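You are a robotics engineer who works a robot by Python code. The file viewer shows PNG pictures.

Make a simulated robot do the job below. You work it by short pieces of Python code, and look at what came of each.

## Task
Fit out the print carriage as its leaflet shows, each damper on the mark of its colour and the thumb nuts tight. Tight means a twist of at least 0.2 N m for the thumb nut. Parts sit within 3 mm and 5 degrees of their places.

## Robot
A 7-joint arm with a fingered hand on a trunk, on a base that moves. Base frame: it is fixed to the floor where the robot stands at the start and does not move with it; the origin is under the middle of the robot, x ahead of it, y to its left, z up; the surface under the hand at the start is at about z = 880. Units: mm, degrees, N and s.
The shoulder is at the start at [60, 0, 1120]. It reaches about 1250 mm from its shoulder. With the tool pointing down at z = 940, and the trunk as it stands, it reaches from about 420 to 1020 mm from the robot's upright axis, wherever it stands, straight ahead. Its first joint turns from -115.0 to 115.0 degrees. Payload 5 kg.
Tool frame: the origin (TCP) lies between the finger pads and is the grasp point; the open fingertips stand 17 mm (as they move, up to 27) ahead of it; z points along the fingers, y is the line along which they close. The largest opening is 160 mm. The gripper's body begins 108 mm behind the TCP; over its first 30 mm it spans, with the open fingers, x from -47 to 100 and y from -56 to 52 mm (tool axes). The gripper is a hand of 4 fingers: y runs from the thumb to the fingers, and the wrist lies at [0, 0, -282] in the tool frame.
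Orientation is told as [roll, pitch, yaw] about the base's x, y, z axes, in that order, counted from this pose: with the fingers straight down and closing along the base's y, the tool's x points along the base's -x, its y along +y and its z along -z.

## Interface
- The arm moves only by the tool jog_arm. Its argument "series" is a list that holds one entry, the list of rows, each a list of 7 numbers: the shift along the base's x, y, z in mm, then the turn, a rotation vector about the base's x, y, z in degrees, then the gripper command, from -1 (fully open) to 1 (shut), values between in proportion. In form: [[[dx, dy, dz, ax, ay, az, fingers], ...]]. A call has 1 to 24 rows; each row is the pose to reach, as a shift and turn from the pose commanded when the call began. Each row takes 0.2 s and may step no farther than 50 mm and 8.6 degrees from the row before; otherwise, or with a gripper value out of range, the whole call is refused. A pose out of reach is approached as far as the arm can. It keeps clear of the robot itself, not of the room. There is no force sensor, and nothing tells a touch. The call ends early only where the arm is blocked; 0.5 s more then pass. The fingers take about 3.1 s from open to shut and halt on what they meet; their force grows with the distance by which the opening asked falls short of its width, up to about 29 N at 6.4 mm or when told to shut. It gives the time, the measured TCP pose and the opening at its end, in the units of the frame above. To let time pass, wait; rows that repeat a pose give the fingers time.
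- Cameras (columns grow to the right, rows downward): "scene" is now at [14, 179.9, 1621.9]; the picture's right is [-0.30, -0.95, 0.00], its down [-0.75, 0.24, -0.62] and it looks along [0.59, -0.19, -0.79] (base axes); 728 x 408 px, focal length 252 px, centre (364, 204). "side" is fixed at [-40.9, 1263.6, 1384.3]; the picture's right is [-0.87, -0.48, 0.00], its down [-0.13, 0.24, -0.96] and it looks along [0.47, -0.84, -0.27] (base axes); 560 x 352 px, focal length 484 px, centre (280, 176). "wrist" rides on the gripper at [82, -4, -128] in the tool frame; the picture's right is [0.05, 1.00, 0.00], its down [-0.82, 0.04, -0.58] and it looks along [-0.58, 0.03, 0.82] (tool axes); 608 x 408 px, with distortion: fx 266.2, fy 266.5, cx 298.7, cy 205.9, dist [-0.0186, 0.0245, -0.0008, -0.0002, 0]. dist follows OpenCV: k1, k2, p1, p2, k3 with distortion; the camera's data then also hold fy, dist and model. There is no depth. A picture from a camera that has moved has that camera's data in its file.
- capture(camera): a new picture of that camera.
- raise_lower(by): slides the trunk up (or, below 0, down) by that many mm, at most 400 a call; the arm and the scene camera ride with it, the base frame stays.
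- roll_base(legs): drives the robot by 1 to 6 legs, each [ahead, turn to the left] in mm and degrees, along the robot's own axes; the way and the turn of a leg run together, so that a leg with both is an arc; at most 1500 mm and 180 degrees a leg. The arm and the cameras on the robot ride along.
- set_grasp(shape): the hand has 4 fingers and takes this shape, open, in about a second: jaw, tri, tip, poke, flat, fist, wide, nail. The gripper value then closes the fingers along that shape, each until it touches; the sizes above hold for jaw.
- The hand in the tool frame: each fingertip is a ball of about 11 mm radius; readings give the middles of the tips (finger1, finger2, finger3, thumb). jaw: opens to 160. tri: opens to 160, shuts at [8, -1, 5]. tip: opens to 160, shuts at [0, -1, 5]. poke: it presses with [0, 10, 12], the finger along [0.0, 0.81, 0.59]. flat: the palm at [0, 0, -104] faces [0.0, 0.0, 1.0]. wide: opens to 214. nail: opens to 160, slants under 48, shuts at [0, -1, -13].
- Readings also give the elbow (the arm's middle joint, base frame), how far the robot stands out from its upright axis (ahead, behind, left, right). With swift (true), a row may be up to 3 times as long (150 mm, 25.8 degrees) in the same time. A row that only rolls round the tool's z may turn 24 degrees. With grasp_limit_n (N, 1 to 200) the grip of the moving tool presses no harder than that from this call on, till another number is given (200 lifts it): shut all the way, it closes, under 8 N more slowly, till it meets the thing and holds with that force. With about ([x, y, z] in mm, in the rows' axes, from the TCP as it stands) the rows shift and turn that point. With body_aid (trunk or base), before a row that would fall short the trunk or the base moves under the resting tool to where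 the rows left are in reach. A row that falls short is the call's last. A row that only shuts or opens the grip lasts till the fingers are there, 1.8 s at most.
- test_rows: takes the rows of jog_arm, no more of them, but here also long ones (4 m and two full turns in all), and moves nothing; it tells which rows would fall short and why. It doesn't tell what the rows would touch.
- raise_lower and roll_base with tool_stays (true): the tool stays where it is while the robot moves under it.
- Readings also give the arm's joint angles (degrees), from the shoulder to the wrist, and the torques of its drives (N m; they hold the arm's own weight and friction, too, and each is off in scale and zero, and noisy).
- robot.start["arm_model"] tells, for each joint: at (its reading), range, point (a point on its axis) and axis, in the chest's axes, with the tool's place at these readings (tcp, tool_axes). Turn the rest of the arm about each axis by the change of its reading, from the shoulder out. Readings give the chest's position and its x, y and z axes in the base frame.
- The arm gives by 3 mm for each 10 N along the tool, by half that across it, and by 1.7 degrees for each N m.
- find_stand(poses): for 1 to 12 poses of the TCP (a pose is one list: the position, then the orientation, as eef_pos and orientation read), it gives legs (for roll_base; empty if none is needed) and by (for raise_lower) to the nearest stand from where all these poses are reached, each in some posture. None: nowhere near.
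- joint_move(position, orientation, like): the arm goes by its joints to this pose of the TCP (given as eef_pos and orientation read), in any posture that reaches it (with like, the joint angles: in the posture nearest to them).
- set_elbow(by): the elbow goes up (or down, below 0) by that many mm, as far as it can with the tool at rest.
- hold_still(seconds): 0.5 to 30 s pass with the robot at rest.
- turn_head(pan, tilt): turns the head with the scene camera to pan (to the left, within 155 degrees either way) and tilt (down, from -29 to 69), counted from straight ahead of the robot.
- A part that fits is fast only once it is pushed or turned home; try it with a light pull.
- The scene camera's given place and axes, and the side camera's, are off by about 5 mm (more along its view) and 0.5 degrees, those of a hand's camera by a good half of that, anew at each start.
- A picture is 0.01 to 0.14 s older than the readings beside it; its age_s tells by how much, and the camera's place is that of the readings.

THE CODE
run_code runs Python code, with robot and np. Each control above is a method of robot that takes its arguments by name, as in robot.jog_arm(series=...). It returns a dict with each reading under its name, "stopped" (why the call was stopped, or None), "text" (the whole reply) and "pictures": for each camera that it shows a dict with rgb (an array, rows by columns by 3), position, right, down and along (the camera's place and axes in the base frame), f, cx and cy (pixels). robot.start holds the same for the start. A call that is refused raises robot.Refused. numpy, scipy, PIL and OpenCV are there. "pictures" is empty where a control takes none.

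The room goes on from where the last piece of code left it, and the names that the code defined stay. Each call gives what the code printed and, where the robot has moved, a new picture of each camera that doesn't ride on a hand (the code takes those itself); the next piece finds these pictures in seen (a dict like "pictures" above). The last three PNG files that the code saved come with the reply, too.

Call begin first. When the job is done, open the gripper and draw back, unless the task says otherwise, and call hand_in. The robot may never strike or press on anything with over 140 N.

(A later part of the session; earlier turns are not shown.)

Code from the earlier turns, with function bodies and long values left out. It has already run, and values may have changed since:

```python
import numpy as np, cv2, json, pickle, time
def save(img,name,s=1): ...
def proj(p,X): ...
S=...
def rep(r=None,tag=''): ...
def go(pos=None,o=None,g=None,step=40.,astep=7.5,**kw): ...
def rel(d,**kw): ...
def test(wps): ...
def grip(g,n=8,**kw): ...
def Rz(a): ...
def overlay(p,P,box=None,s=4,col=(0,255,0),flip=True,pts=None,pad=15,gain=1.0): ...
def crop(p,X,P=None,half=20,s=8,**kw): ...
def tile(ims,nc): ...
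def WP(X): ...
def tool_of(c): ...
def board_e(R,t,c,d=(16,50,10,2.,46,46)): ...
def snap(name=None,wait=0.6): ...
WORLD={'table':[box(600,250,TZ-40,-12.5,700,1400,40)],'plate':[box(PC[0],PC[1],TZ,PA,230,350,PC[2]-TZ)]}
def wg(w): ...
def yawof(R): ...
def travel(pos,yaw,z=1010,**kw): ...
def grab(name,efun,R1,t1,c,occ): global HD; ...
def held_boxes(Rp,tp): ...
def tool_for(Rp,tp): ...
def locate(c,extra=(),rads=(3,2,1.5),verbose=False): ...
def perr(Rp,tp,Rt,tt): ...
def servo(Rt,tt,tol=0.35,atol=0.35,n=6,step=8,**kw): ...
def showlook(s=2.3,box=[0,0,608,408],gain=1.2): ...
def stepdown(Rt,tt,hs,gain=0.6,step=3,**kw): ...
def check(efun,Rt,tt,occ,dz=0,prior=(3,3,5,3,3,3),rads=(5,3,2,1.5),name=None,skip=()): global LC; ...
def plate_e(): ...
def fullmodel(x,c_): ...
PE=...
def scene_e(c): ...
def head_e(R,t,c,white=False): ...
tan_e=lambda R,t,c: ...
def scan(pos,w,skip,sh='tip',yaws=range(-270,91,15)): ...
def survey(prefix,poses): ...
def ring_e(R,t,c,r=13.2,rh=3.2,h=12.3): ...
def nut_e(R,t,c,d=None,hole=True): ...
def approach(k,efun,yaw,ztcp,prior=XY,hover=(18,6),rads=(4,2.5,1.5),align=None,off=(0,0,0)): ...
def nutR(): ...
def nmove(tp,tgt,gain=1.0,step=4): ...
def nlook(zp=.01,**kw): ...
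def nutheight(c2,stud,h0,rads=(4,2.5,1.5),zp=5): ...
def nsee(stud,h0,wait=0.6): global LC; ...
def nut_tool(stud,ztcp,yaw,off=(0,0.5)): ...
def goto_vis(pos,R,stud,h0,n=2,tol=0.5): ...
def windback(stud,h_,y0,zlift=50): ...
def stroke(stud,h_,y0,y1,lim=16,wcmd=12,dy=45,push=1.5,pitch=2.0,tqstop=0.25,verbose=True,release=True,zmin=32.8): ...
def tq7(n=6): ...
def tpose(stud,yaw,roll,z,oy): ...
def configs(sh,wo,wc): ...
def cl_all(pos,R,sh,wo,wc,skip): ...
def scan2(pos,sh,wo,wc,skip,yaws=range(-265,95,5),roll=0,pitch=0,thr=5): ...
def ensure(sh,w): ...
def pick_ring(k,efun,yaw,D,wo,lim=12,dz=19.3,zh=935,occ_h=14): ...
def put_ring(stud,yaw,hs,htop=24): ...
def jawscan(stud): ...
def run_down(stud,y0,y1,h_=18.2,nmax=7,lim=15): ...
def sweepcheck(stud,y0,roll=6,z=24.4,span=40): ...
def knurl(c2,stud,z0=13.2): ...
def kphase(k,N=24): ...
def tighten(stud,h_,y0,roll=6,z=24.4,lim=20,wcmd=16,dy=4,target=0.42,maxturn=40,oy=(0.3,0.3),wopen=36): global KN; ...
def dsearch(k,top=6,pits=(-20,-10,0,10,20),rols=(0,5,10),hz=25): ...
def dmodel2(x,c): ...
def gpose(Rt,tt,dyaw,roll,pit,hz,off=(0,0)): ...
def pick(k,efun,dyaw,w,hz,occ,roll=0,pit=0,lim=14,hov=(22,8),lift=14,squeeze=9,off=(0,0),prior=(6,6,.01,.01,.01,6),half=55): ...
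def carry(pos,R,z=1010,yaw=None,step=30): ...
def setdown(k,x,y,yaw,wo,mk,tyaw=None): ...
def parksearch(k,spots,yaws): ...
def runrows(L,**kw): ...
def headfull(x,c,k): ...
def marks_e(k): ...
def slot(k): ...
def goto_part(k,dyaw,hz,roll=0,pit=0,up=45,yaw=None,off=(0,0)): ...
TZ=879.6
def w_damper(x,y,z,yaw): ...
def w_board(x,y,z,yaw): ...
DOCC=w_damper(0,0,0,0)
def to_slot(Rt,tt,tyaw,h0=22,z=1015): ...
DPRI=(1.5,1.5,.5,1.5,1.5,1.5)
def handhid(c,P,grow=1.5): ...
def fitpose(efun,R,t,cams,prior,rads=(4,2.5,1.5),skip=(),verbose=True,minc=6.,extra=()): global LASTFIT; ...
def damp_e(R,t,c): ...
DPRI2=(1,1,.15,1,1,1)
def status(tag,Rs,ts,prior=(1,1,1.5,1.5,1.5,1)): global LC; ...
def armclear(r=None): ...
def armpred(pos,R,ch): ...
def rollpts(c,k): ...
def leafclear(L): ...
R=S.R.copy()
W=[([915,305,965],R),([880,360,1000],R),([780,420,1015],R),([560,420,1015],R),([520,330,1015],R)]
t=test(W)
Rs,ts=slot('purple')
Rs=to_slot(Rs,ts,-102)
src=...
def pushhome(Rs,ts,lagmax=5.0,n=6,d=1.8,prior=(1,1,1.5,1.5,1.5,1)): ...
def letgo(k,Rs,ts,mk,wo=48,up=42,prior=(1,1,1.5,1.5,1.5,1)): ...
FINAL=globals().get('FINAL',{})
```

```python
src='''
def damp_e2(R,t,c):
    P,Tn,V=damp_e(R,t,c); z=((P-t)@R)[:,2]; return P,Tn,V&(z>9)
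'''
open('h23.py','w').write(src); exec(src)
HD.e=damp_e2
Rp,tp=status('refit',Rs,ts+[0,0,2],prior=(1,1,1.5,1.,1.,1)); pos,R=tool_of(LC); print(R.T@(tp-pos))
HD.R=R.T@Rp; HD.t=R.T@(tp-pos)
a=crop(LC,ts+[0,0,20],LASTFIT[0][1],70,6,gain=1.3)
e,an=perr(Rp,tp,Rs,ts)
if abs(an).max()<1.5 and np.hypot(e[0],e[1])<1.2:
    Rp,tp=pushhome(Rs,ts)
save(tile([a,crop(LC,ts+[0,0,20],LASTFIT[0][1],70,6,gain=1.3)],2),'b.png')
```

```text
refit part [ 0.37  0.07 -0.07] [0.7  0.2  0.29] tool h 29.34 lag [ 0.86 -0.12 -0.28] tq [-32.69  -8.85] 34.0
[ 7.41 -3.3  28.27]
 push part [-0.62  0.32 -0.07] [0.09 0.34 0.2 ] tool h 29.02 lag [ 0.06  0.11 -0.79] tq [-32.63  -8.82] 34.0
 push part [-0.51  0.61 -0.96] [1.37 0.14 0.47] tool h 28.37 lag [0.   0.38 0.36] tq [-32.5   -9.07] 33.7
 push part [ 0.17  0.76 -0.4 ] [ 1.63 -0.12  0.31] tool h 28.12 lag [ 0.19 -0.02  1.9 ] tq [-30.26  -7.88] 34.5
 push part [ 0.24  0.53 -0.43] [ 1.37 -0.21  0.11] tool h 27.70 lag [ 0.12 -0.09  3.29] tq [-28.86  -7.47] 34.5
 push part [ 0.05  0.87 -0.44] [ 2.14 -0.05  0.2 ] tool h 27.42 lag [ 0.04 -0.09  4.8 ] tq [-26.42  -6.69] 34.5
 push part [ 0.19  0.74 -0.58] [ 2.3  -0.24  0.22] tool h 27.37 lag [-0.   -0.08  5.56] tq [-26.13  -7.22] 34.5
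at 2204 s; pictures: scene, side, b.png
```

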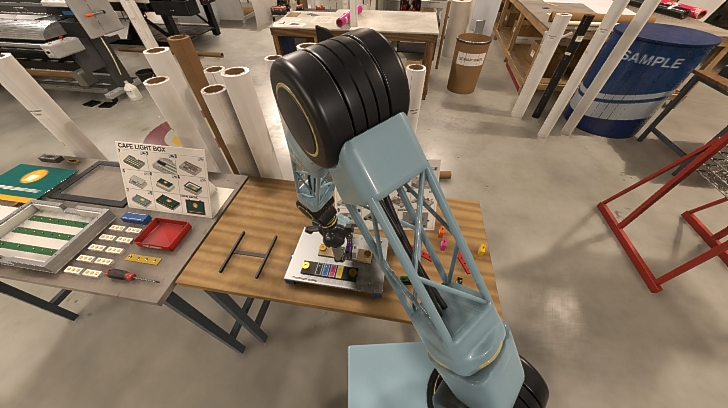

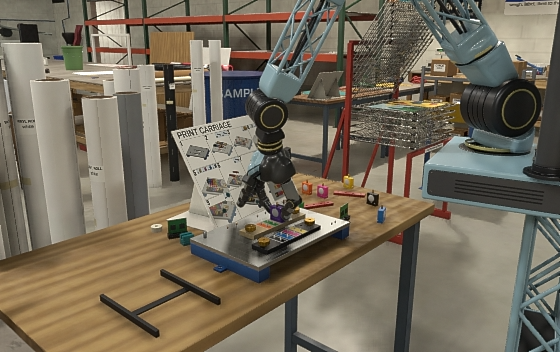

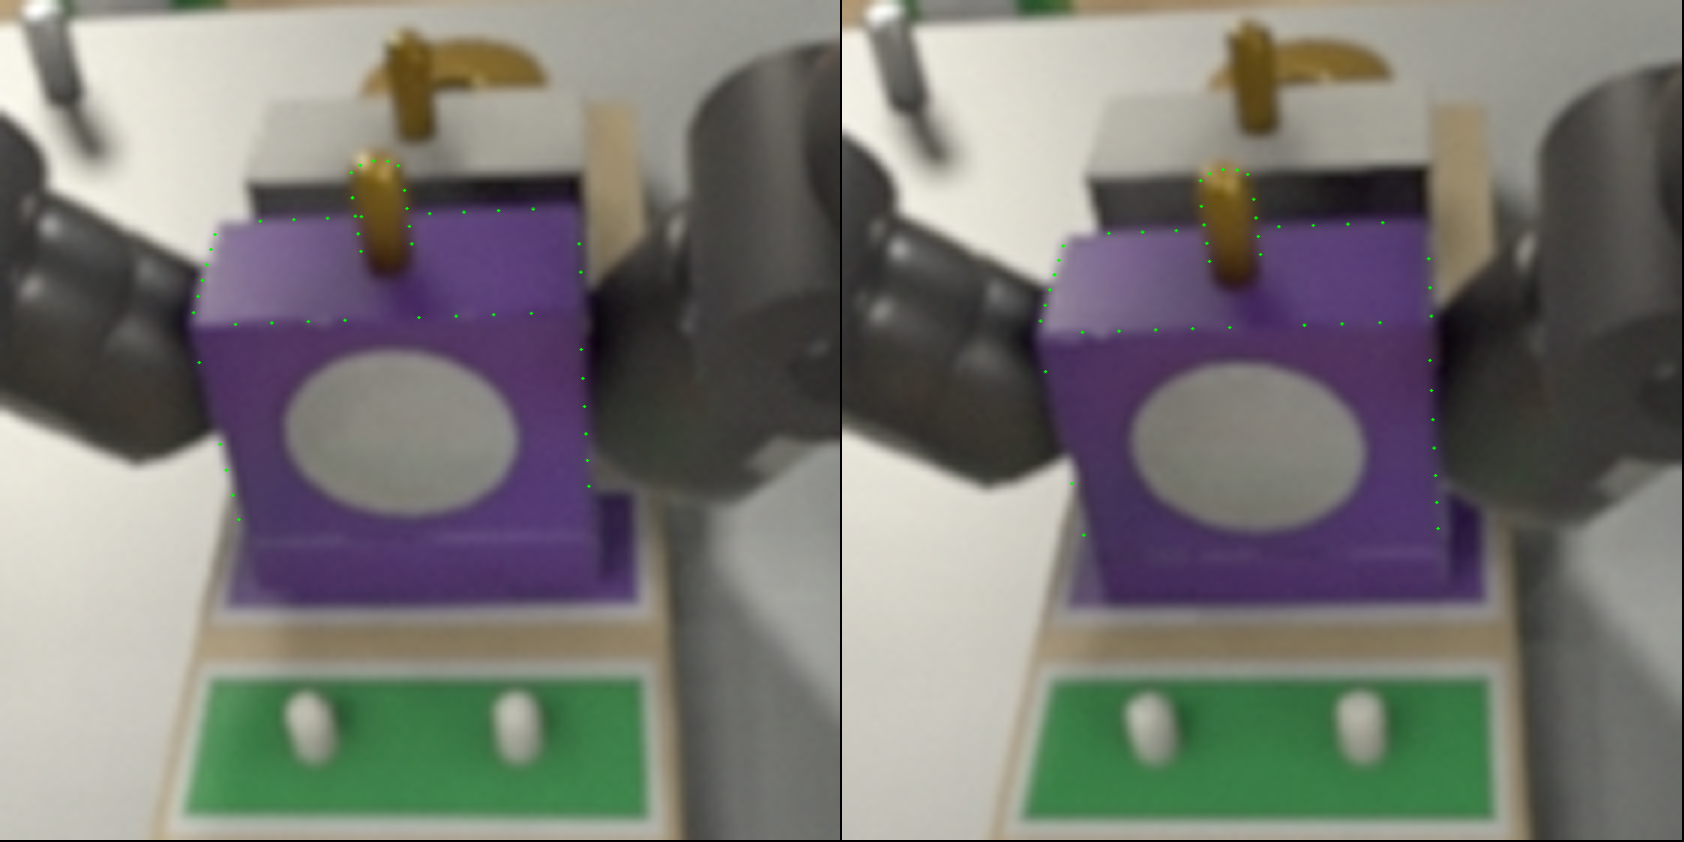

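```python
HD.e=damp_e
Rp,tp=letgo('purple',Rs,ts,w_damper); rep()
go(S.pos+[0,30,10],[0,0,-102]); 
for k in ('white','purple'):
    check(damp_e,*slot(k),DOCC,prior=(1,1,2,1.5,1.5,1.5),rads=(3,2,1.5),skip=[k])
save(showlook(),'a.png')
for k in ('green','orange','pink'):
    print(k)
    for q in dsearch(k,top=8,pits=(-25,-20,-15,-10,-5,0,5,10,15,20,25),rols=(0,4,8)): print('  ',q)
```

```text
neutral part [ 0.02  0.26 -0.55] [ 0.9   0.1  -0.02] tool h 27.71 lag [ 0.18 -0.24  1.33] tq [-29.72  -8.4 ] 34.5
 open part [-0.51  1.49  1.05] [0.73 0.11 0.02] tool h 25.52 lag [ 0.13  0.05 -0.86] tq [-32.36  -8.62] 47.9
check [-0.44  1.15  1.48] [-0.65  0.09  0.36]
 t 2210.6 pos [530.1, 235.2, 999.8] ori [6.6, -15.3, -103.4] w 47.8 stop None q [-44.0, 30.4, -11.1, 119.8, -15.8, 38.1, 59.4]
check [-0.12  1.1   0.23] [ 1.93  0.04 -0.19]
check [-0.25  0.91  1.08] [-0.03  0.32 -0.05]
green
   ((-0.5, 'plate', 3), -197, 16, 0, 0)
   ((-0.4, 'plate', 3), -197, 16, -5, 0)
   ((-0.7, 'plate', 3), -197, 16, 5, 0)
   ((-0.6, 'plate', 3), -197, 16, -10, 0)
   ((1.9, 'plate', 2), 73, 36, -25, 8)
   ((-1.0, 'plate', 3), -197, 16, 10, 0)
   ((-0.9, 'plate', 3), -197, 16, -15, 0)
   ((-1.6, 'plate', 3), -197, 16, 15, 0)
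orange
   ((-4.0, 'leaflet', 3), -200, 16, 0, 0)
   ((-3.9, 'leaflet', 3), -200, 16, 5, 0)
   ((-4.1, 'leaflet', 3), -200, 16, -5, 0)
   ((-3.9, 'leaflet', 3), -200, 16, 10, 0)
   ((-4.1, 'leaflet', 3), -200, 16, -10, 0)
   ((-3.8, 'leaflet', 3), -200, 16, 15, 0)
   ((-4.9, 'leaflet', 3), -200, 16, 0, 4)
   ((-4.2, 'leaflet', 3), -200, 16, -15, 0)
pink
   ((18.2, 'r2', 1), -198, 16, 0, 8)
   ((17.2, 'yellow', 0), -198, 16, -5, 8)
   ((15.9, 'r2', 2), -198, 16, 5, 8)
   ((13.9, 'leaflet', 2), -18, 16, 5, 4)
   ((15.2, 'yellow', 0), -198, 16, -10, 8)
   ((13.1, 'r2', 3), -18, 16, 0, 8)
   ((13.2, 'r2', 3), -18, 16, 5, 8)
   ((13.7, 'r2', 2), -198, 16, 10, 8)
at 2213 s; pictures: scene, side, a.png
```

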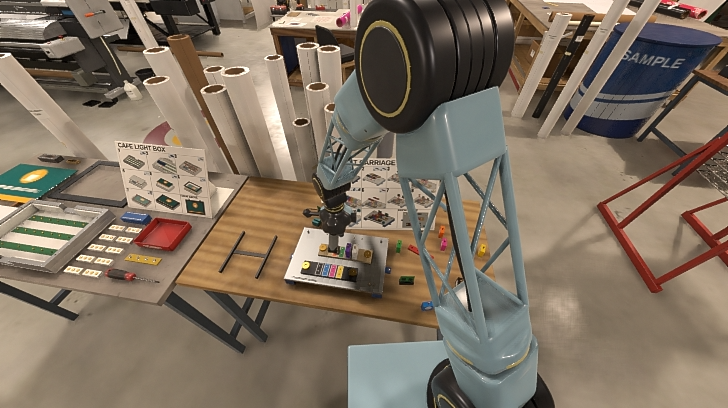

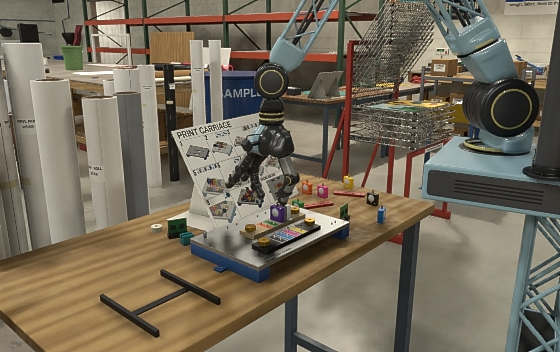

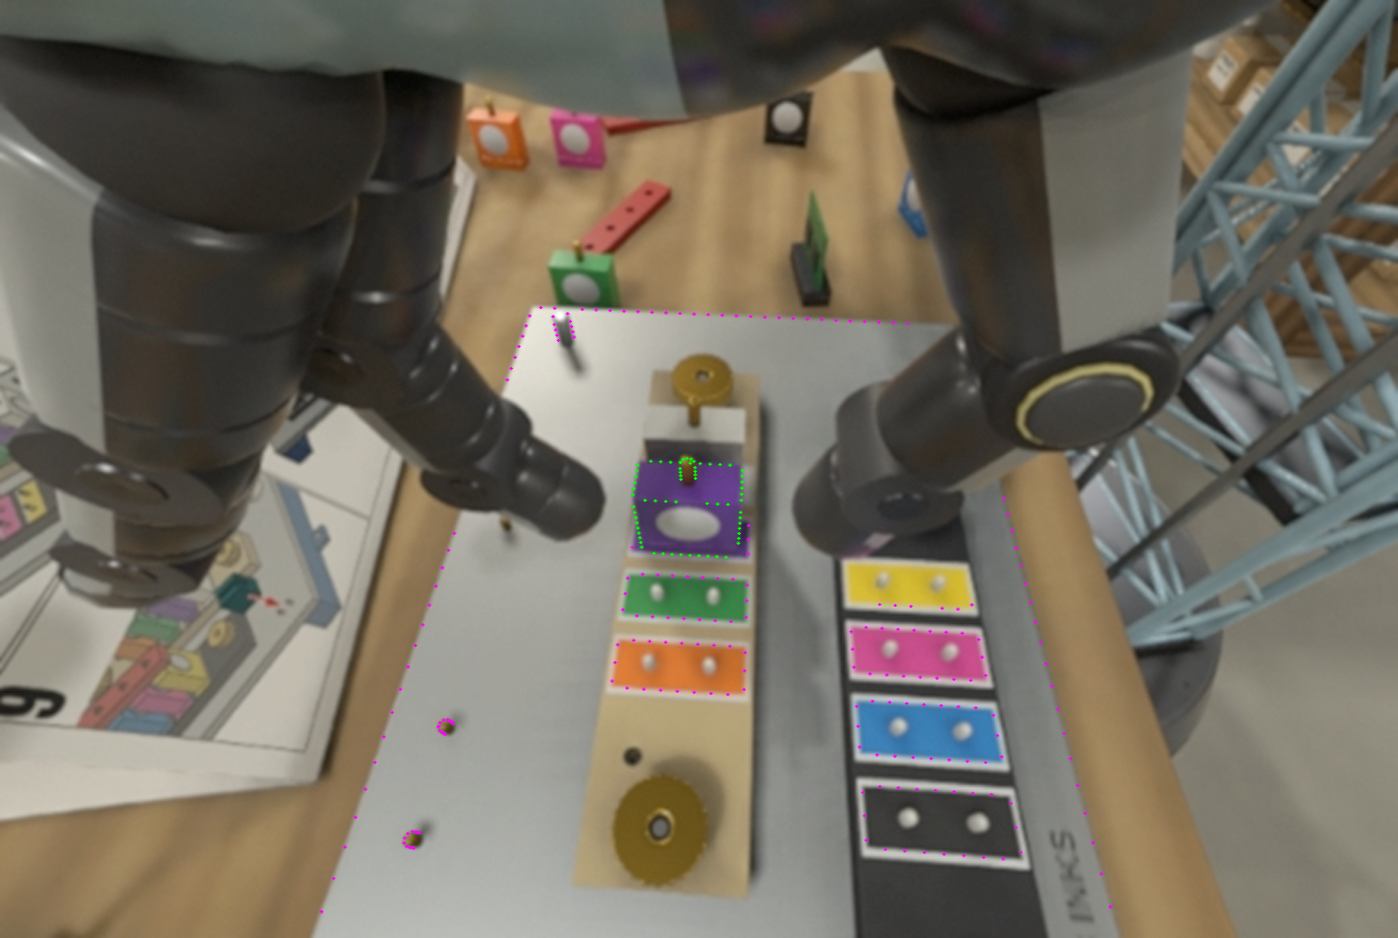

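```python
b=WORLD['green'][0]; print(WP(b['t']),WORLD['plate'])
o=[]
for dy in (90,93,96,98):
  for pit in (-30,-25,-20,-15,-10,0):
    for rol in (4,6,8,10,12):
      for hz in (25,27):
        pos,R=gpose(b['R'],b['t'],dy,rol,pit,hz); cl=cl_all(pos,R,'tip',48,33,('green','table')); o.append((cl,dy,pit,rol,hz))
o.sort(key=lambda q:-min(q[0][0],10)+0.08*abs(q[2])+0.25*q[3]+0.25*(q[1]-90)+0.3*(q[4]-25))
for q in o[:14]: print(q)
print(configs('tip',48,33))
```

```text
[  96.73 -218.74  -39.56] [{'t': array([520.79, 271.89, 880.55]), 'R': array([[ 0.98,  0.21,  0.  ],
       [-0.21,  0.98, -0.  ],
       [-0.  ,  0.  ,  1.  ]]), 'lo': array([-115., -175.,    0.]), 'hi': array([115.  , 175.  ,  38.61]), 'yaw': np.float64(-12.232033057763191)}]
((11.0, 'plate', 2), 98, -15, 12, 25)
((9.4, 'plate', 2), 98, -10, 12, 25)
((7.1, 'plate', 2), 98, 0, 6, 25)
((10.4, 'plate', 2), 98, -10, 12, 27)
((9.6, 'plate', 2), 96, -15, 12, 27)
((12.1, 'plate', 2), 98, -15, 12, 27)
((7.2, 'plate', 2), 98, 0, 8, 25)
((8.4, 'plate', 2), 98, -10, 10, 25)
((7.2, 'plate', 2), 98, 0, 6, 27)
((9.0, 'plate', 2), 98, -10, 10, 27)
((9.3, 'bd1', 0), 98, -15, 10, 27)
((9.7, 'bd1', 0), 96, -20, 12, 27)
((9.4, 'bd1', 0), 98, -20, 12, 25)
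((10.3, 'bd1', 0), 98, -20, 12, 27)
[array([[ 30. , 124. , -14. ],
       [  0. ,  34. ,   6. ],
       [-30. , 124. , -14. ],
       [  0. , -36.5,   4. ]]), array([[ 30. , 124. , -14. ],
       [  0. ,  26.5,   6. ],
       [-30. , 124. , -14. ],
       [  0. , -29. ,   4. ]]), array([[ 30. , 110. ,  -3. ],
       [  0. ,  26.5,   6. ],
       [-30. , 110. ,  -3. ],
       [  0. , -29. ,   4. ]]), array([[ 30. ,  92. ,   6. ],
       [  0. ,  26.5,   6. ],
       [-30. ,  92. ,   6. ],
       [  0. , -29. ,   4. ]])]
at 2213 s; pictures: none, as the robot has not moved
```

```python
b=WORLD['green'][0]; pos,R=gpose(b['R'],b['t'],98,7,-8,25); print(cl_all(pos,R,'tip',48,33,('green','table')))
go([S.pos[0],S.pos[1],1040]); grip(wg(50),2)
goto_part('green',98,25,roll=7,pit=-8,up=55,yaw=81); print(S.last['elbow'])
c=snap(); R1,t1=fitpose(damp_e,b['R'],b['t'],[c],(6,6,.01,.01,.01,6),skip=['green']); print(t1,yawof(R1))
save(overlay(c,LASTFIT[0][1],[0,0,608,408],2,pts=proj(c,PE[0])),'a.png')
```

```text
(6.8, 'bd1', 0)
 t 2223.2 pos [570.5, 35.3, 965.8] ori [7.3, -8.1, 79.8] w 49.4 stop None q [39.8, 42.9, 48.3, 122.1, -36.1, 38.1, -138.2]
[357.5, -206.7, 1580.9]
fit n [64] med [0.28]
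  d [-0.72 -0.02  0.   -0.    0.    0.7 ] sd [0.06 0.08 0.01 0.01 0.01 0.47]
[568.25  37.6  879.6 ] -16.659909467640865
at 2224 s; pictures: scene, side, a.png
```

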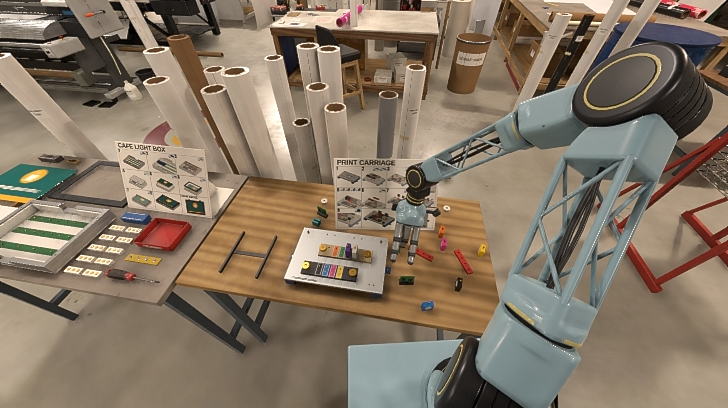

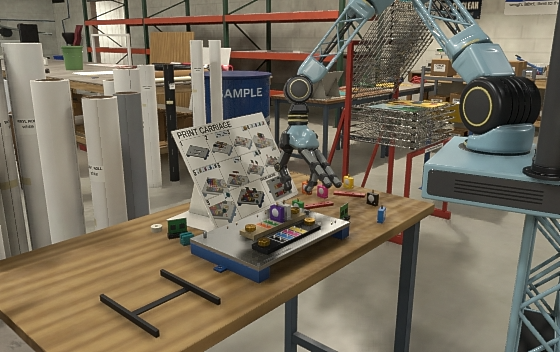

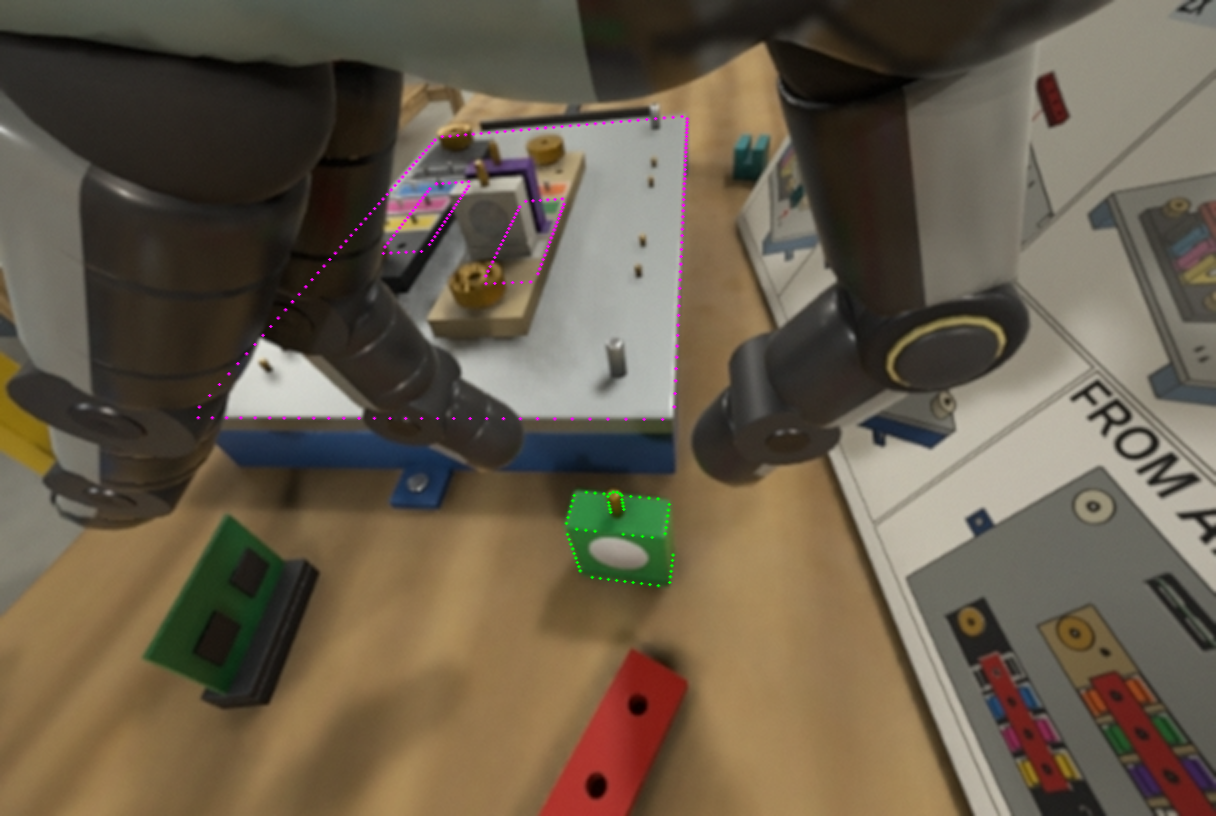

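```python
BD=(17.7,51.4,12.6,1.9,48.6,48.8)
def bd_e(R,t,c): return board_e(R,t,c,BD)
bb=WORLD['bd1'][0]; R1,t1=fitpose(bd_e,bb['R'],bb['t'],[c],(3,3,.01,.01,.01,3),skip=['bd1']); print(t1,yawof(R1))
c2=locate(c)
for k in ('white','purple'):
    Rq,tq=slot(k); Rp,tp=fitpose(damp_e,Rq,tq,[c2],(.3,.3,2,.5,.5,.5),rads=(3,2,1.5),skip=[k],verbose=False); print(k,*perr(Rp,tp,Rq,tq),len(LASTFIT[0][1]))
if np.linalg.norm(t1-bb['t'])<2.5:
    R1,t1=pick('green',damp_e,98,36,25,DOCC,roll=7,pit=-8,lim=16); rep()
```

```text
fit n [50] med [0.37]
  d [-2.12  0.22  0.   -0.   -0.   -3.26] sd [0.13 0.09 0.01 0.01 0.01 0.29]
[423.19  30.71 879.6 ] -7.453462751907498
white [-0.5  -0.32 -0.34] [-0.39 -0.18  0.21] 77
purple [-0.08 -0.01  0.12] [-0.07 -0.18  0.51] 58
 at [568.2   37.62 879.6 ] -16.8 n 64
 at [567.16  36.82 879.6 ] -17.2 n 65
 at [568.84  38.01 879.6 ] -17.3 n 67
 grip pose err [ 1.13 -0.41 -0.03]
 grip pose err [ 1.11 -0.41 -0.08]
 grip pose err [-0.8   0.24  1.08]
grip 32.1 [[30.2, 99.5, 1.4], [0.2, 25.3, 6.6], [-29.4, 99.0, 2.9], [-0.5, -28.9, 4.9]]
in hand [ 3.68 -2.3  28.88] tilt [-0.38  1.89] yaw -15.5
lifted  [ 3.72 -2.51 28.37] tilt [0.46 1.63] yaw -15.7 32.1
 t 2235.1 pos [568.8, 36.7, 923.9] ori [7.2, -8.0, 79.8] w 32.1 stop None q [36.6, 46.1, 44.1, 122.2, -39.8, 34.3, -135.9]
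at 2235 s; pictures: scene, side, b.png
```

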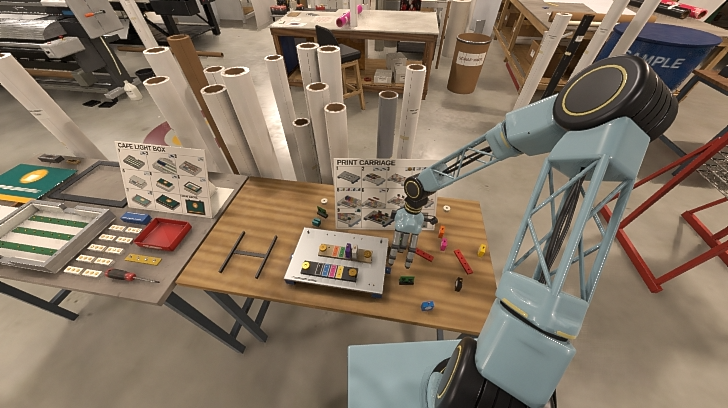

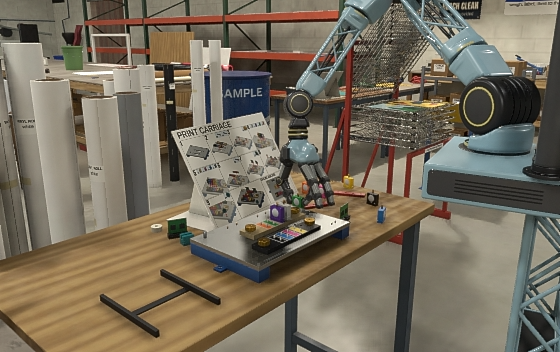

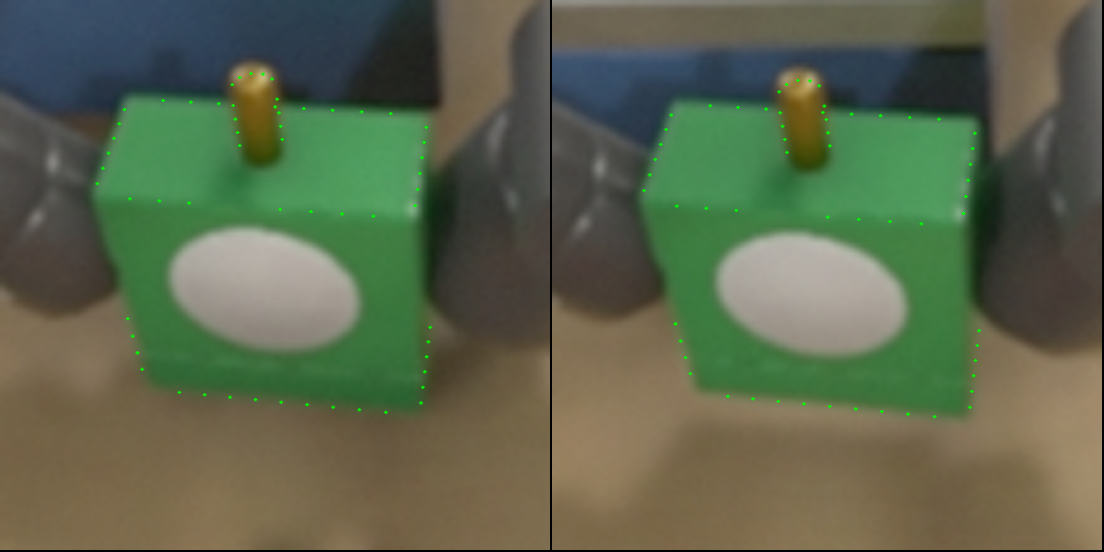

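```python
src='''
def seat_damper(k,tyaw):
    global Rs,ts
    Rs,ts=slot(k); Rs=to_slot(Rs,ts,tyaw,z=1040)
    Rp,tp,c2=servo(Rs,ts+[0,0,11],tol=0.6,atol=0.8,n=4,prior=DPRI); e,a=perr(Rp,tp,Rs,ts); a0=crop(LC,ts+[0,0,24],LASTFIT[0][1],70,4,gain=1.3)
    if np.hypot(e[0],e[1])>1.0 or abs(a).max()>1.5: print('not aligned'); save(showlook(),'a.png'); return False
    Rp,tp,c2=stepdown(Rs,ts,[9,8,6],prior=DPRI2); e,a=perr(Rp,tp,Rs,ts); a1=crop(LC,ts+[0,0,24],LASTFIT[0][1],70,4,gain=1.3)
    if e[2]>7.2 or abs(a).max()>2: save(tile([a0,a1],2),'b.png'); return False
    HD.e=damp_e2; Rp,tp,c2=stepdown(Rs,ts,[4,2],prior=(1,1,.15,.3,.5,.5),gain=0.4); e,a=perr(Rp,tp,Rs,ts); a2=crop(LC,ts+[0,0,24],LASTFIT[0][1],70,4,gain=1.3)
    if e[2]>3.2 or abs(a).max()>2.5: save(tile([a0,a1,a2],3),'b.png'); return False
    Rp,tp=pushhome(Rs,ts,n=7,prior=(.5,.5,1.5,.5,.7,.7)); a3=crop(LC,ts+[0,0,24],LASTFIT[0][1],70,4,gain=1.3); save(tile([a0,a1,a2,a3],2),'b.png'); HD.e=damp_e
    return True
'''
open('h24.py','w').write(src); exec(src)
go([S.pos[0],S.pos[1],1040],step=12); go([530,120,1040]); 
ok=seat_damper('green',-102); rep(); print(ok)
```

```text
seat clearance [(4.7, 'purple', 3), (11.5, 'tan_pins', 3), (12.1, 'tan', 3), (24.5, 'plate', 3)]
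 servo err [ 0.27 -1.95 10.7 ] [-0.6   1.15 -0.14] inhand [ 3.92 -2.35 27.59]
 servo err [-0.69  1.46  1.03] [ 0.3   0.11 -0.76] inhand [ 4.25 -2.36 26.91]
 servo err [-0.45  0.52  0.51] [ 0.03  0.28 -0.29] inhand [ 4.34 -2.43 26.66]
 servo err [-0.47  0.57  0.57] [ 0.08  0.27 -0.23] inhand [ 4.39 -2.43 26.58]
 servo err [-0.18 -0.33 -0.64] [-0.01  0.06 -0.52] inhand [ 4.26 -2.34 26.62]
 h 9 err [0.81 0.1  9.15] [-0.05  0.11 -0.34] slip 0.03 0.18 tool-cmd [-0.52 -0.14 -0.33] tq [-32.15  -9.04  -0.3 ]
 h 8 err [ 0.09 -0.61  8.06] [-0.16  0.15 -0.19] slip 0.04 0.21 tool-cmd [-0.86 -0.72 -0.26] tq [-31.95  -8.42  -0.25]
 h 6 err [0.06 0.35 6.31] [1.34 0.41 0.04] slip 0.50 1.51 tool-cmd [-0.8  -0.64  0.02] tq [-31.84  -8.85   0.01]
 HALT
 h 4 err [0.07 1.31 4.04] [1.52 0.27 0.15] slip 0.68 0.29 tool-cmd [-0.65 -0.23  0.08] tq [-31.78  -8.68  -0.12]
 h 2 err [0.29 0.2  1.9 ] [1.73 0.3  0.17] slip 0.72 0.12 tool-cmd [-0.52 -0.18 -0.01] tq [-31.09  -8.2    0.02]
 push part [ 0.26 -0.05  0.35] [ 0.51 -0.36  0.31] tool h 27.84 lag [-0.91 -0.    0.67] tq [-30.34  -6.92] 32.6
 push part [ 0.03 -0.33 -0.09] [0.51 0.1  0.7 ] tool h 27.60 lag [-0.84  0.04  2.23] tq [-29.05  -7.6 ] 32.6
 push part [ 0.18 -0.03  0.61] [ 0.52 -0.24  0.21] tool h 27.48 lag [-1.06  0.25  3.91] tq [-26.96  -6.1 ] 32.7
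 push part [0.35 0.06 0.48] [ 0.68 -0.53  0.37] tool h 27.14 lag [-1.14  0.26  5.27] tq [-24.55  -6.18] 32.9
 t 2261.8 pos [533.7, 260.5, 959.3] ori [6.8, -7.5, -95.8] w 32.9 stop None q [-42.6, 32.7, -10.3, 122.5, -10.8, 25.2, 48.8]
True
at 2262 s; pictures: scene, side, b.png
```

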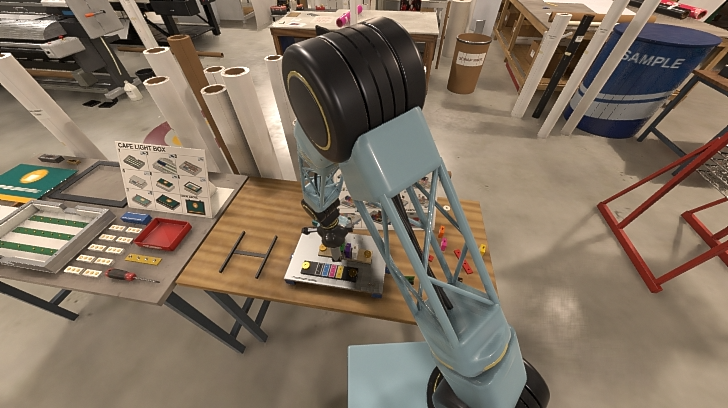

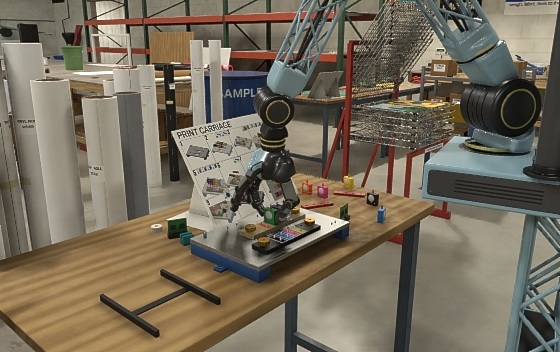

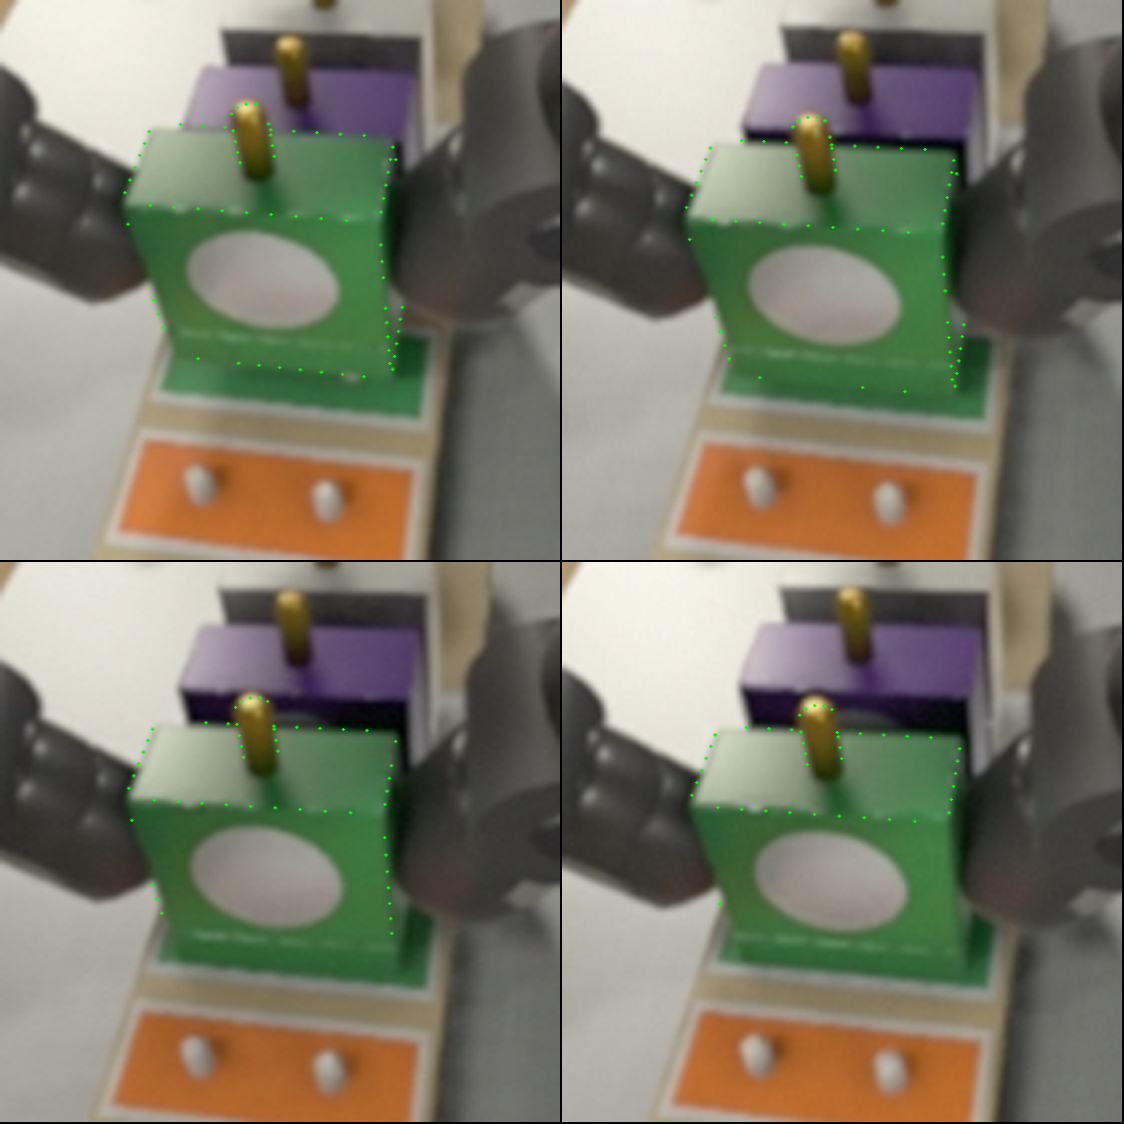

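```python
Rp,tp=letgo('green',Rs,ts,w_damper,prior=(.5,.5,1.5,.5,.7,.7)); rep()
go([S.pos[0],S.pos[1],1040],[0,0,-100])
b=WORLD['pink'][0]
for dy in (180,0):
  for rol in (0,3,5,8):
    for pit in (-5,0,5):
        pos,R=gpose(b['R'],b['t'],dy,rol,pit,25); print(dy,rol,pit,cl_all(pos,R,'tip',28,13,('pink','table')))
Wp=WORLD.pop('pink')
for q in dsearch('orange',top=8,pits=(-20,-15,-10,-5,0,5,10,15,20),rols=(0,4,8)): print('  ',q)
WORLD['pink']=Wp
```

```text
neutral part [-0.16  1.01  0.8 ] [1.67 0.01 0.25] tool h 27.65 lag [-0.99  0.23  1.51] tq [-28.45  -6.81] 33.0
 open part [-0.09  0.75  0.46] [ 0.58 -0.18  0.17] tool h 25.24 lag [-0.21 -0.79 -0.9 ] tq [-31.73  -9.08] 50.5
check [-0.07  0.69  0.71] [-0.09 -0.21  0.81]
 t 2268.0 pos [535.3, 259.6, 999.2] ori [6.7, -7.6, -95.8] w 50.5 stop None q [-42.5, 28.4, -10.3, 122.2, -10.7, 29.7, 47.8]
180 0 -5 (5.7, 'yellow', 0)
180 0 0 (6.1, 'yellow', 0)
180 0 5 (4.5, 'r2', 2)
180 3 -5 (8.9, 'yellow', 0)
180 3 0 (10.2, 'yellow', 0)
180 3 5 (8.6, 'r2', 2)
180 5 -5 (12.0, 'yellow', 0)
180 5 0 (13.7, 'r2', 2)
180 5 5 (11.4, 'r2', 2)
180 8 -5 (17.4, 'yellow', 0)
180 8 0 (17.8, 'r2', 1)
180 8 5 (15.8, 'r2', 2)
0 0 -5 (3.9, 'r1', 0)
0 0 0 (6.0, 'r1', 0)
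0 0 5 (8.4, 'r1', 0)
0 3 -5 (8.1, 'r1', 0)
0 3 0 (10.4, 'r1', 0)
0 3 5 (12.9, 'r1', 0)
0 5 -5 (11.0, 'r1', 0)
0 5 0 (12.8, 'r2', 3)
0 5 5 (12.9, 'r2', 3)
0 8 -5 (12.1, 'r2', 3)
0 8 0 (12.1, 'r2', 3)
0 8 5 (12.1, 'r2', 3)
   ((16.4, 'r1', 2), 70, 36, -5, 0)
   ((19.0, 'leaflet', 4), 70, 36, 0, 4)
   ((18.9, 'r1', 2), 70, 36, -10, 0)
   ((22.9, 'r1', 2), 70, 36, -5, 4)
   ((13.8, 'r1', 2), 70, 36, 0, 0)
   ((18.0, 'w1', 2), -110, 36, 15, 0)
   ((21.3, 'r1', 2), 70, 36, -15, 0)
   ((23.1, 'leaflet', 3), 70, 36, -10, 4)
at 2269 s; pictures: scene, side, a.png
```

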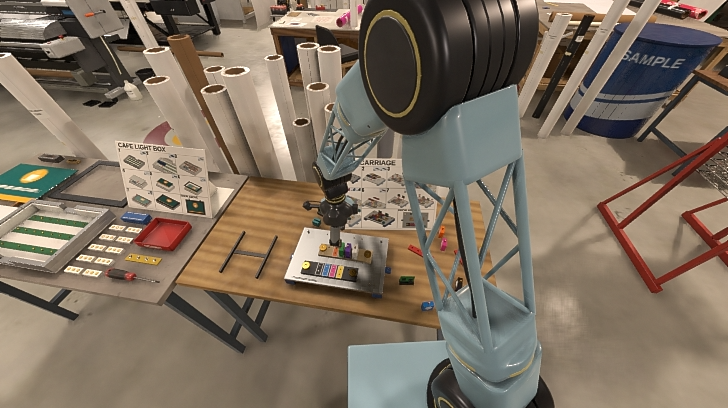

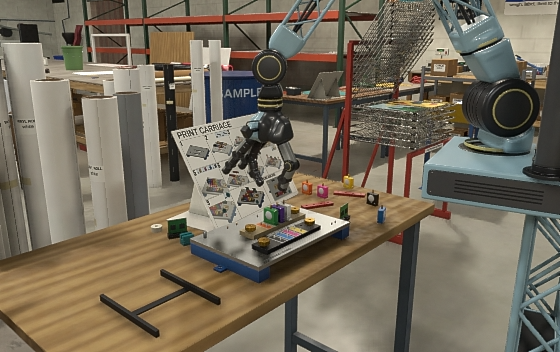

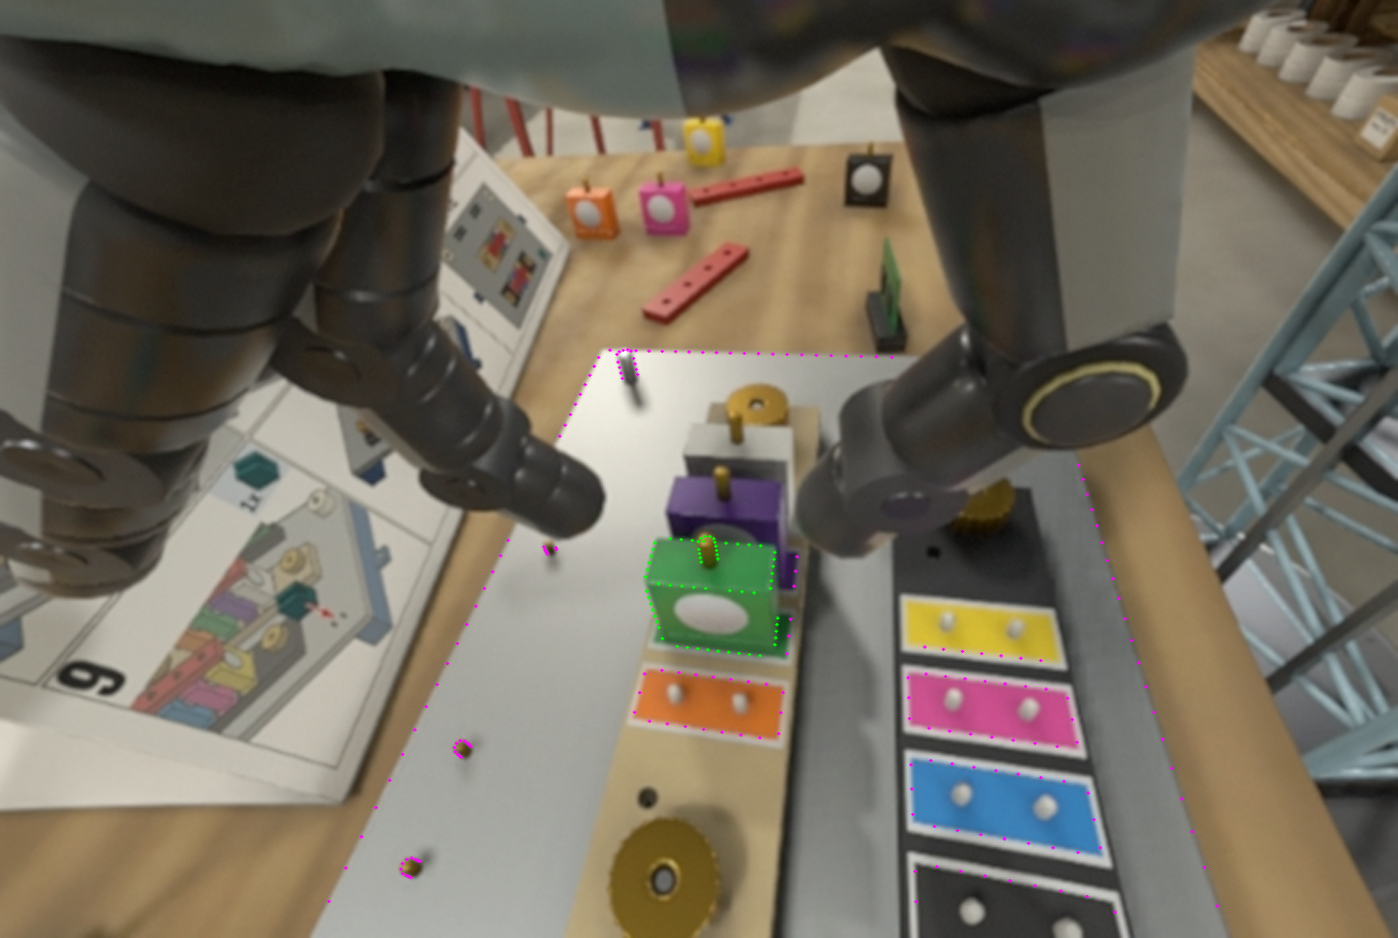

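```python
go([520,60,1040]); grip(wg(30),3)
goto_part('pink',0,25,roll=5,pit=2,up=55,yaw=-18)
R1,t1=pick('pink',damp_e,0,16,25,DOCC,roll=5,pit=2,lim=12); rep()
Wo=WORLD.pop('orange'); WORLD['orange']=Wo
spots=[(680,-295),(650,-300),(630,-290),(640,-270),(700,-290),(400,-230),(420,-240),(440,-80),(450,-100)]
for q in parksearch('pink',spots,(-18,-40,-60,-80,0,20,-100)): print(q)
```

```text
t 2277.7 pos [567.7, -143.9, 965.1] ori [5.3, 2.0, -17.8] w 30.1 stop None q [30.8, 32.2, 14.8, 122.2, -5.4, 28.5, -85.6]
 at [ 568.63 -142.24  879.6 ] -17.7 n 71
 at [ 569.75 -142.22  879.6 ] -18.3 n 80
 at [ 568.55 -142.19  879.6 ] -17.7 n 76
 grip pose err [ 0.95  0.27 -0.04]
 grip pose err [-0.97 -0.37  0.34]
 grip pose err [ 0.2   0.49 -0.54]
grip 15.9 [[30.3, 110.8, -2.8], [0.3, 15.2, 4.6], [-29.9, 107.8, -2.3], [-0.4, -18.5, 2.9]]
in hand [-1.14 -1.52 29.61] tilt [ 1.96 -0.27] yaw -18.1
lifted  [-0.95 -1.31 29.47] tilt [ 2.38 -0.28] yaw -18.2 15.9
 t 2289.2 pos [568.1, -143.4, 923.9] ori [4.8, 2.0, -17.7] w 15.9 stop None q [28.4, 36.4, 12.4, 122.1, -6.2, 24.3, -84.9]
(40, 680, -295, -100, (40, '', 0), (40, '', 0, -190))
(40, 700, -290, -100, (40, '', 0), (40, '', 0, -190))
(37.5, 650, -300, -100, (37.5, 'yellow', 3), (40, '', 0, -190))
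(33.7, 630, -290, -60, (33.7, 'w1', 2), (40, '', 0, -150))
(29.3, 640, -270, -100, (29.3, 'w1', 0), (40, '', 0, -190))
at 2289 s; pictures: scene, side, b.png
```

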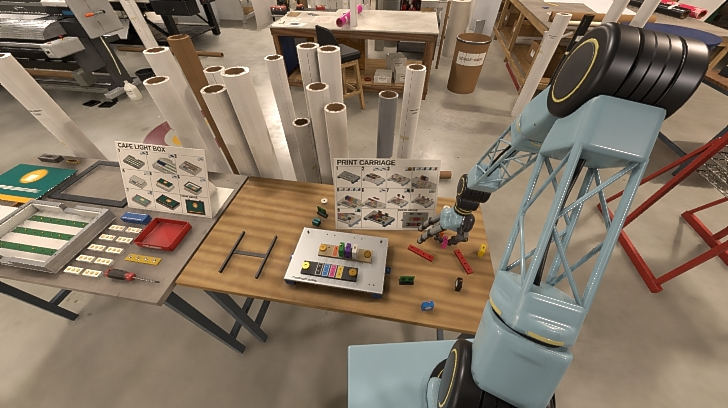

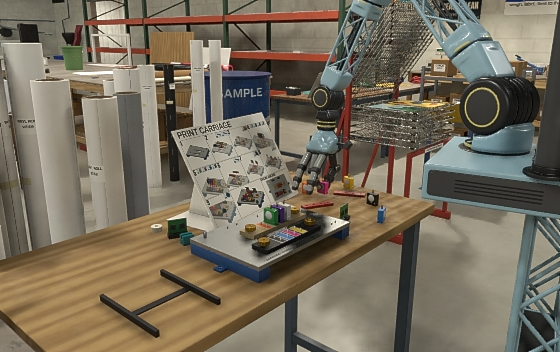

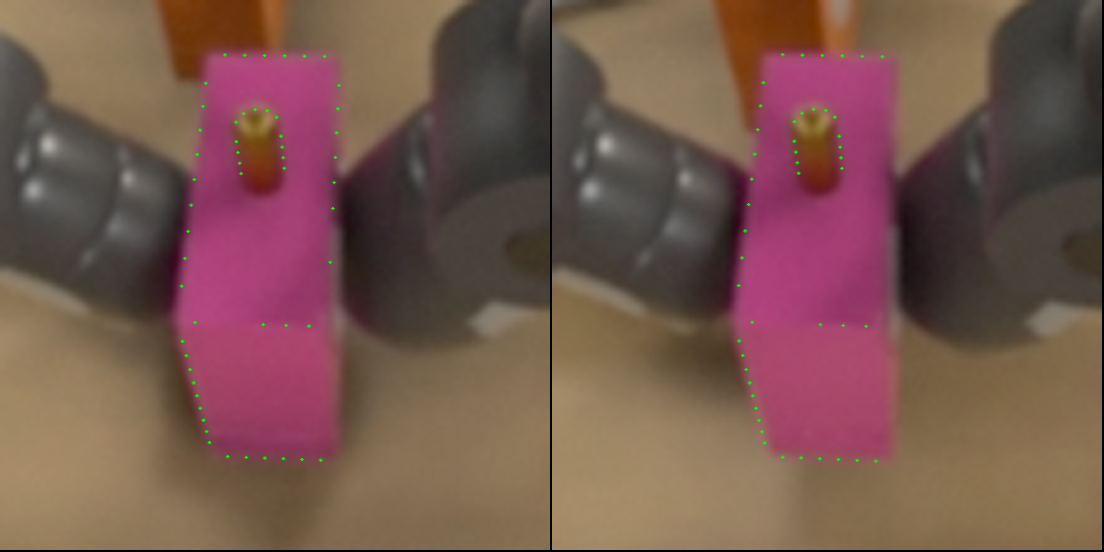

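```python
go([S.pos[0],S.pos[1],985],step=12); go([600,-270,990])
pos,R=tool_for(Rz(-100),np.array([680,-295,TZ])); carry(pos+[0,0,40],R,z=990,yaw=-100)
_c=carry
def carry_low(pos,R,z=1010,yaw=None,step=30): return _c(pos,R,z=S.pos[2],yaw=yaw,step=step)
carry=carry_low
try: setdown('pink',680,-295,-100,30,w_damper,tyaw=-100)
finally: carry=_c
rep()
go([S.pos[0],S.pos[1],1000]); go([600,-260,1010]); grip(wg(50),3)
b=WORLD['orange'][0]; pos,R=gpose(b['R'],b['t'],90,4,-5,24); print(cl_all(pos,R,'tip',50,33,('orange','table')),armpred(pos,R,S.last['chest position']))
```

```text
clear []
set [ 679.63 -296.02  879.6 ] -99.76434303538204
 t 2304.3 pos [678.5, -295.6, 947.6] ori [3.9, 2.1, -99.2] w 30.7 stop None q [20.9, 42.4, -7.4, 101.8, 14.7, 33.8, -29.2]
(22.3, 'r1', 2) (612, 101.2)
at 2308 s; pictures: scene, side, c.png
```

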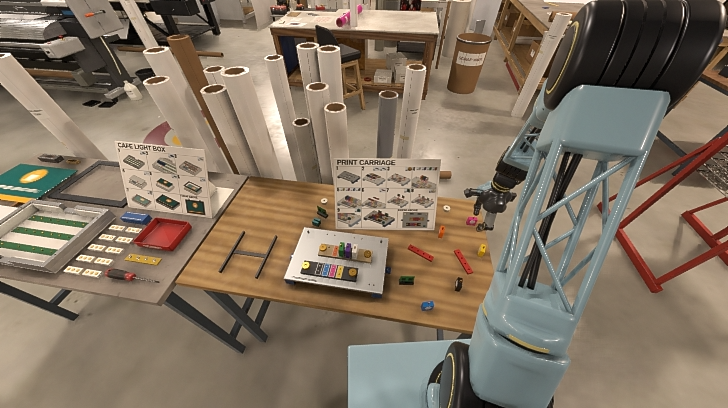

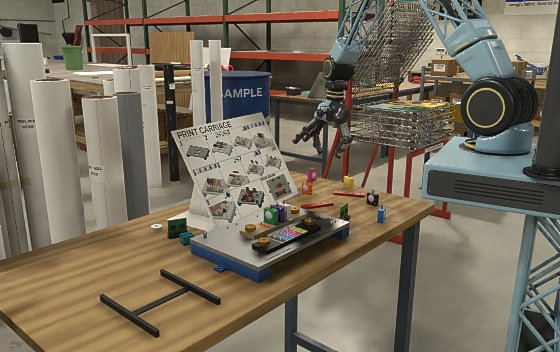

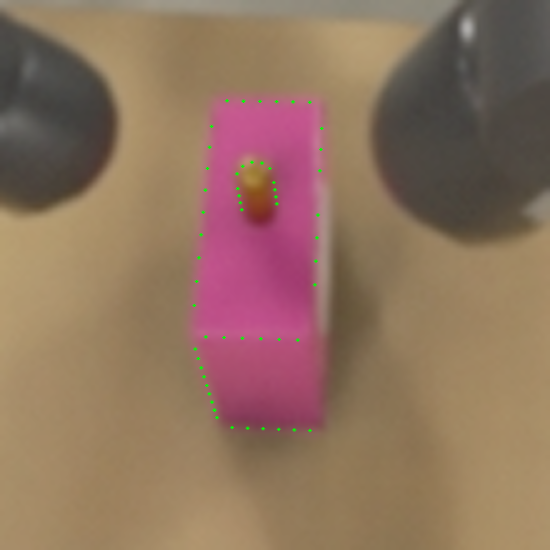

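```python
travel([560,-200,1020],70,z=1020)
goto_part('orange',90,24,roll=4,pit=-5,up=55,yaw=70); print(armclear())
R1,t1=pick('orange',damp_e,90,36,24,DOCC,roll=4,pit=-5,lim=16); rep()
```

```text
t 2316.0 pos [628.6, -150.5, 964.2] ori [4.3, -4.9, 69.0] w 50.9 stop None q [42.0, 40.7, 32.0, 111.8, -24.5, 38.7, -155.3]
129.8
 at [ 629.02 -149.91  879.6 ] -19.9 n 68
 at [ 630.03 -149.    879.6 ] -19.3 n 68
 at [ 629.92 -149.61  879.6 ] -19.3 n 68
 grip pose err [-0.55 -0.45 -0.05]
grip 32.1 [[30.4, 97.6, 3.2], [0.1, 25.3, 6.0], [-29.8, 102.1, 2.8], [-0.2, -28.2, 4.5]]
in hand [ 2.35 -1.19 28.71] tilt [-0.01  0.84] yaw -19.7
lifted  [ 2.75 -1.11 28.59] tilt [-0.43  0.96] yaw -19.6 32.1
 t 2325.7 pos [628.6, -151.1, 921.6] ori [4.2, -5.1, 70.4] w 32.1 stop None q [40.1, 44.3, 29.4, 111.6, -26.6, 35.2, -155.1]
at 2326 s; pictures: scene, side, b.png
```

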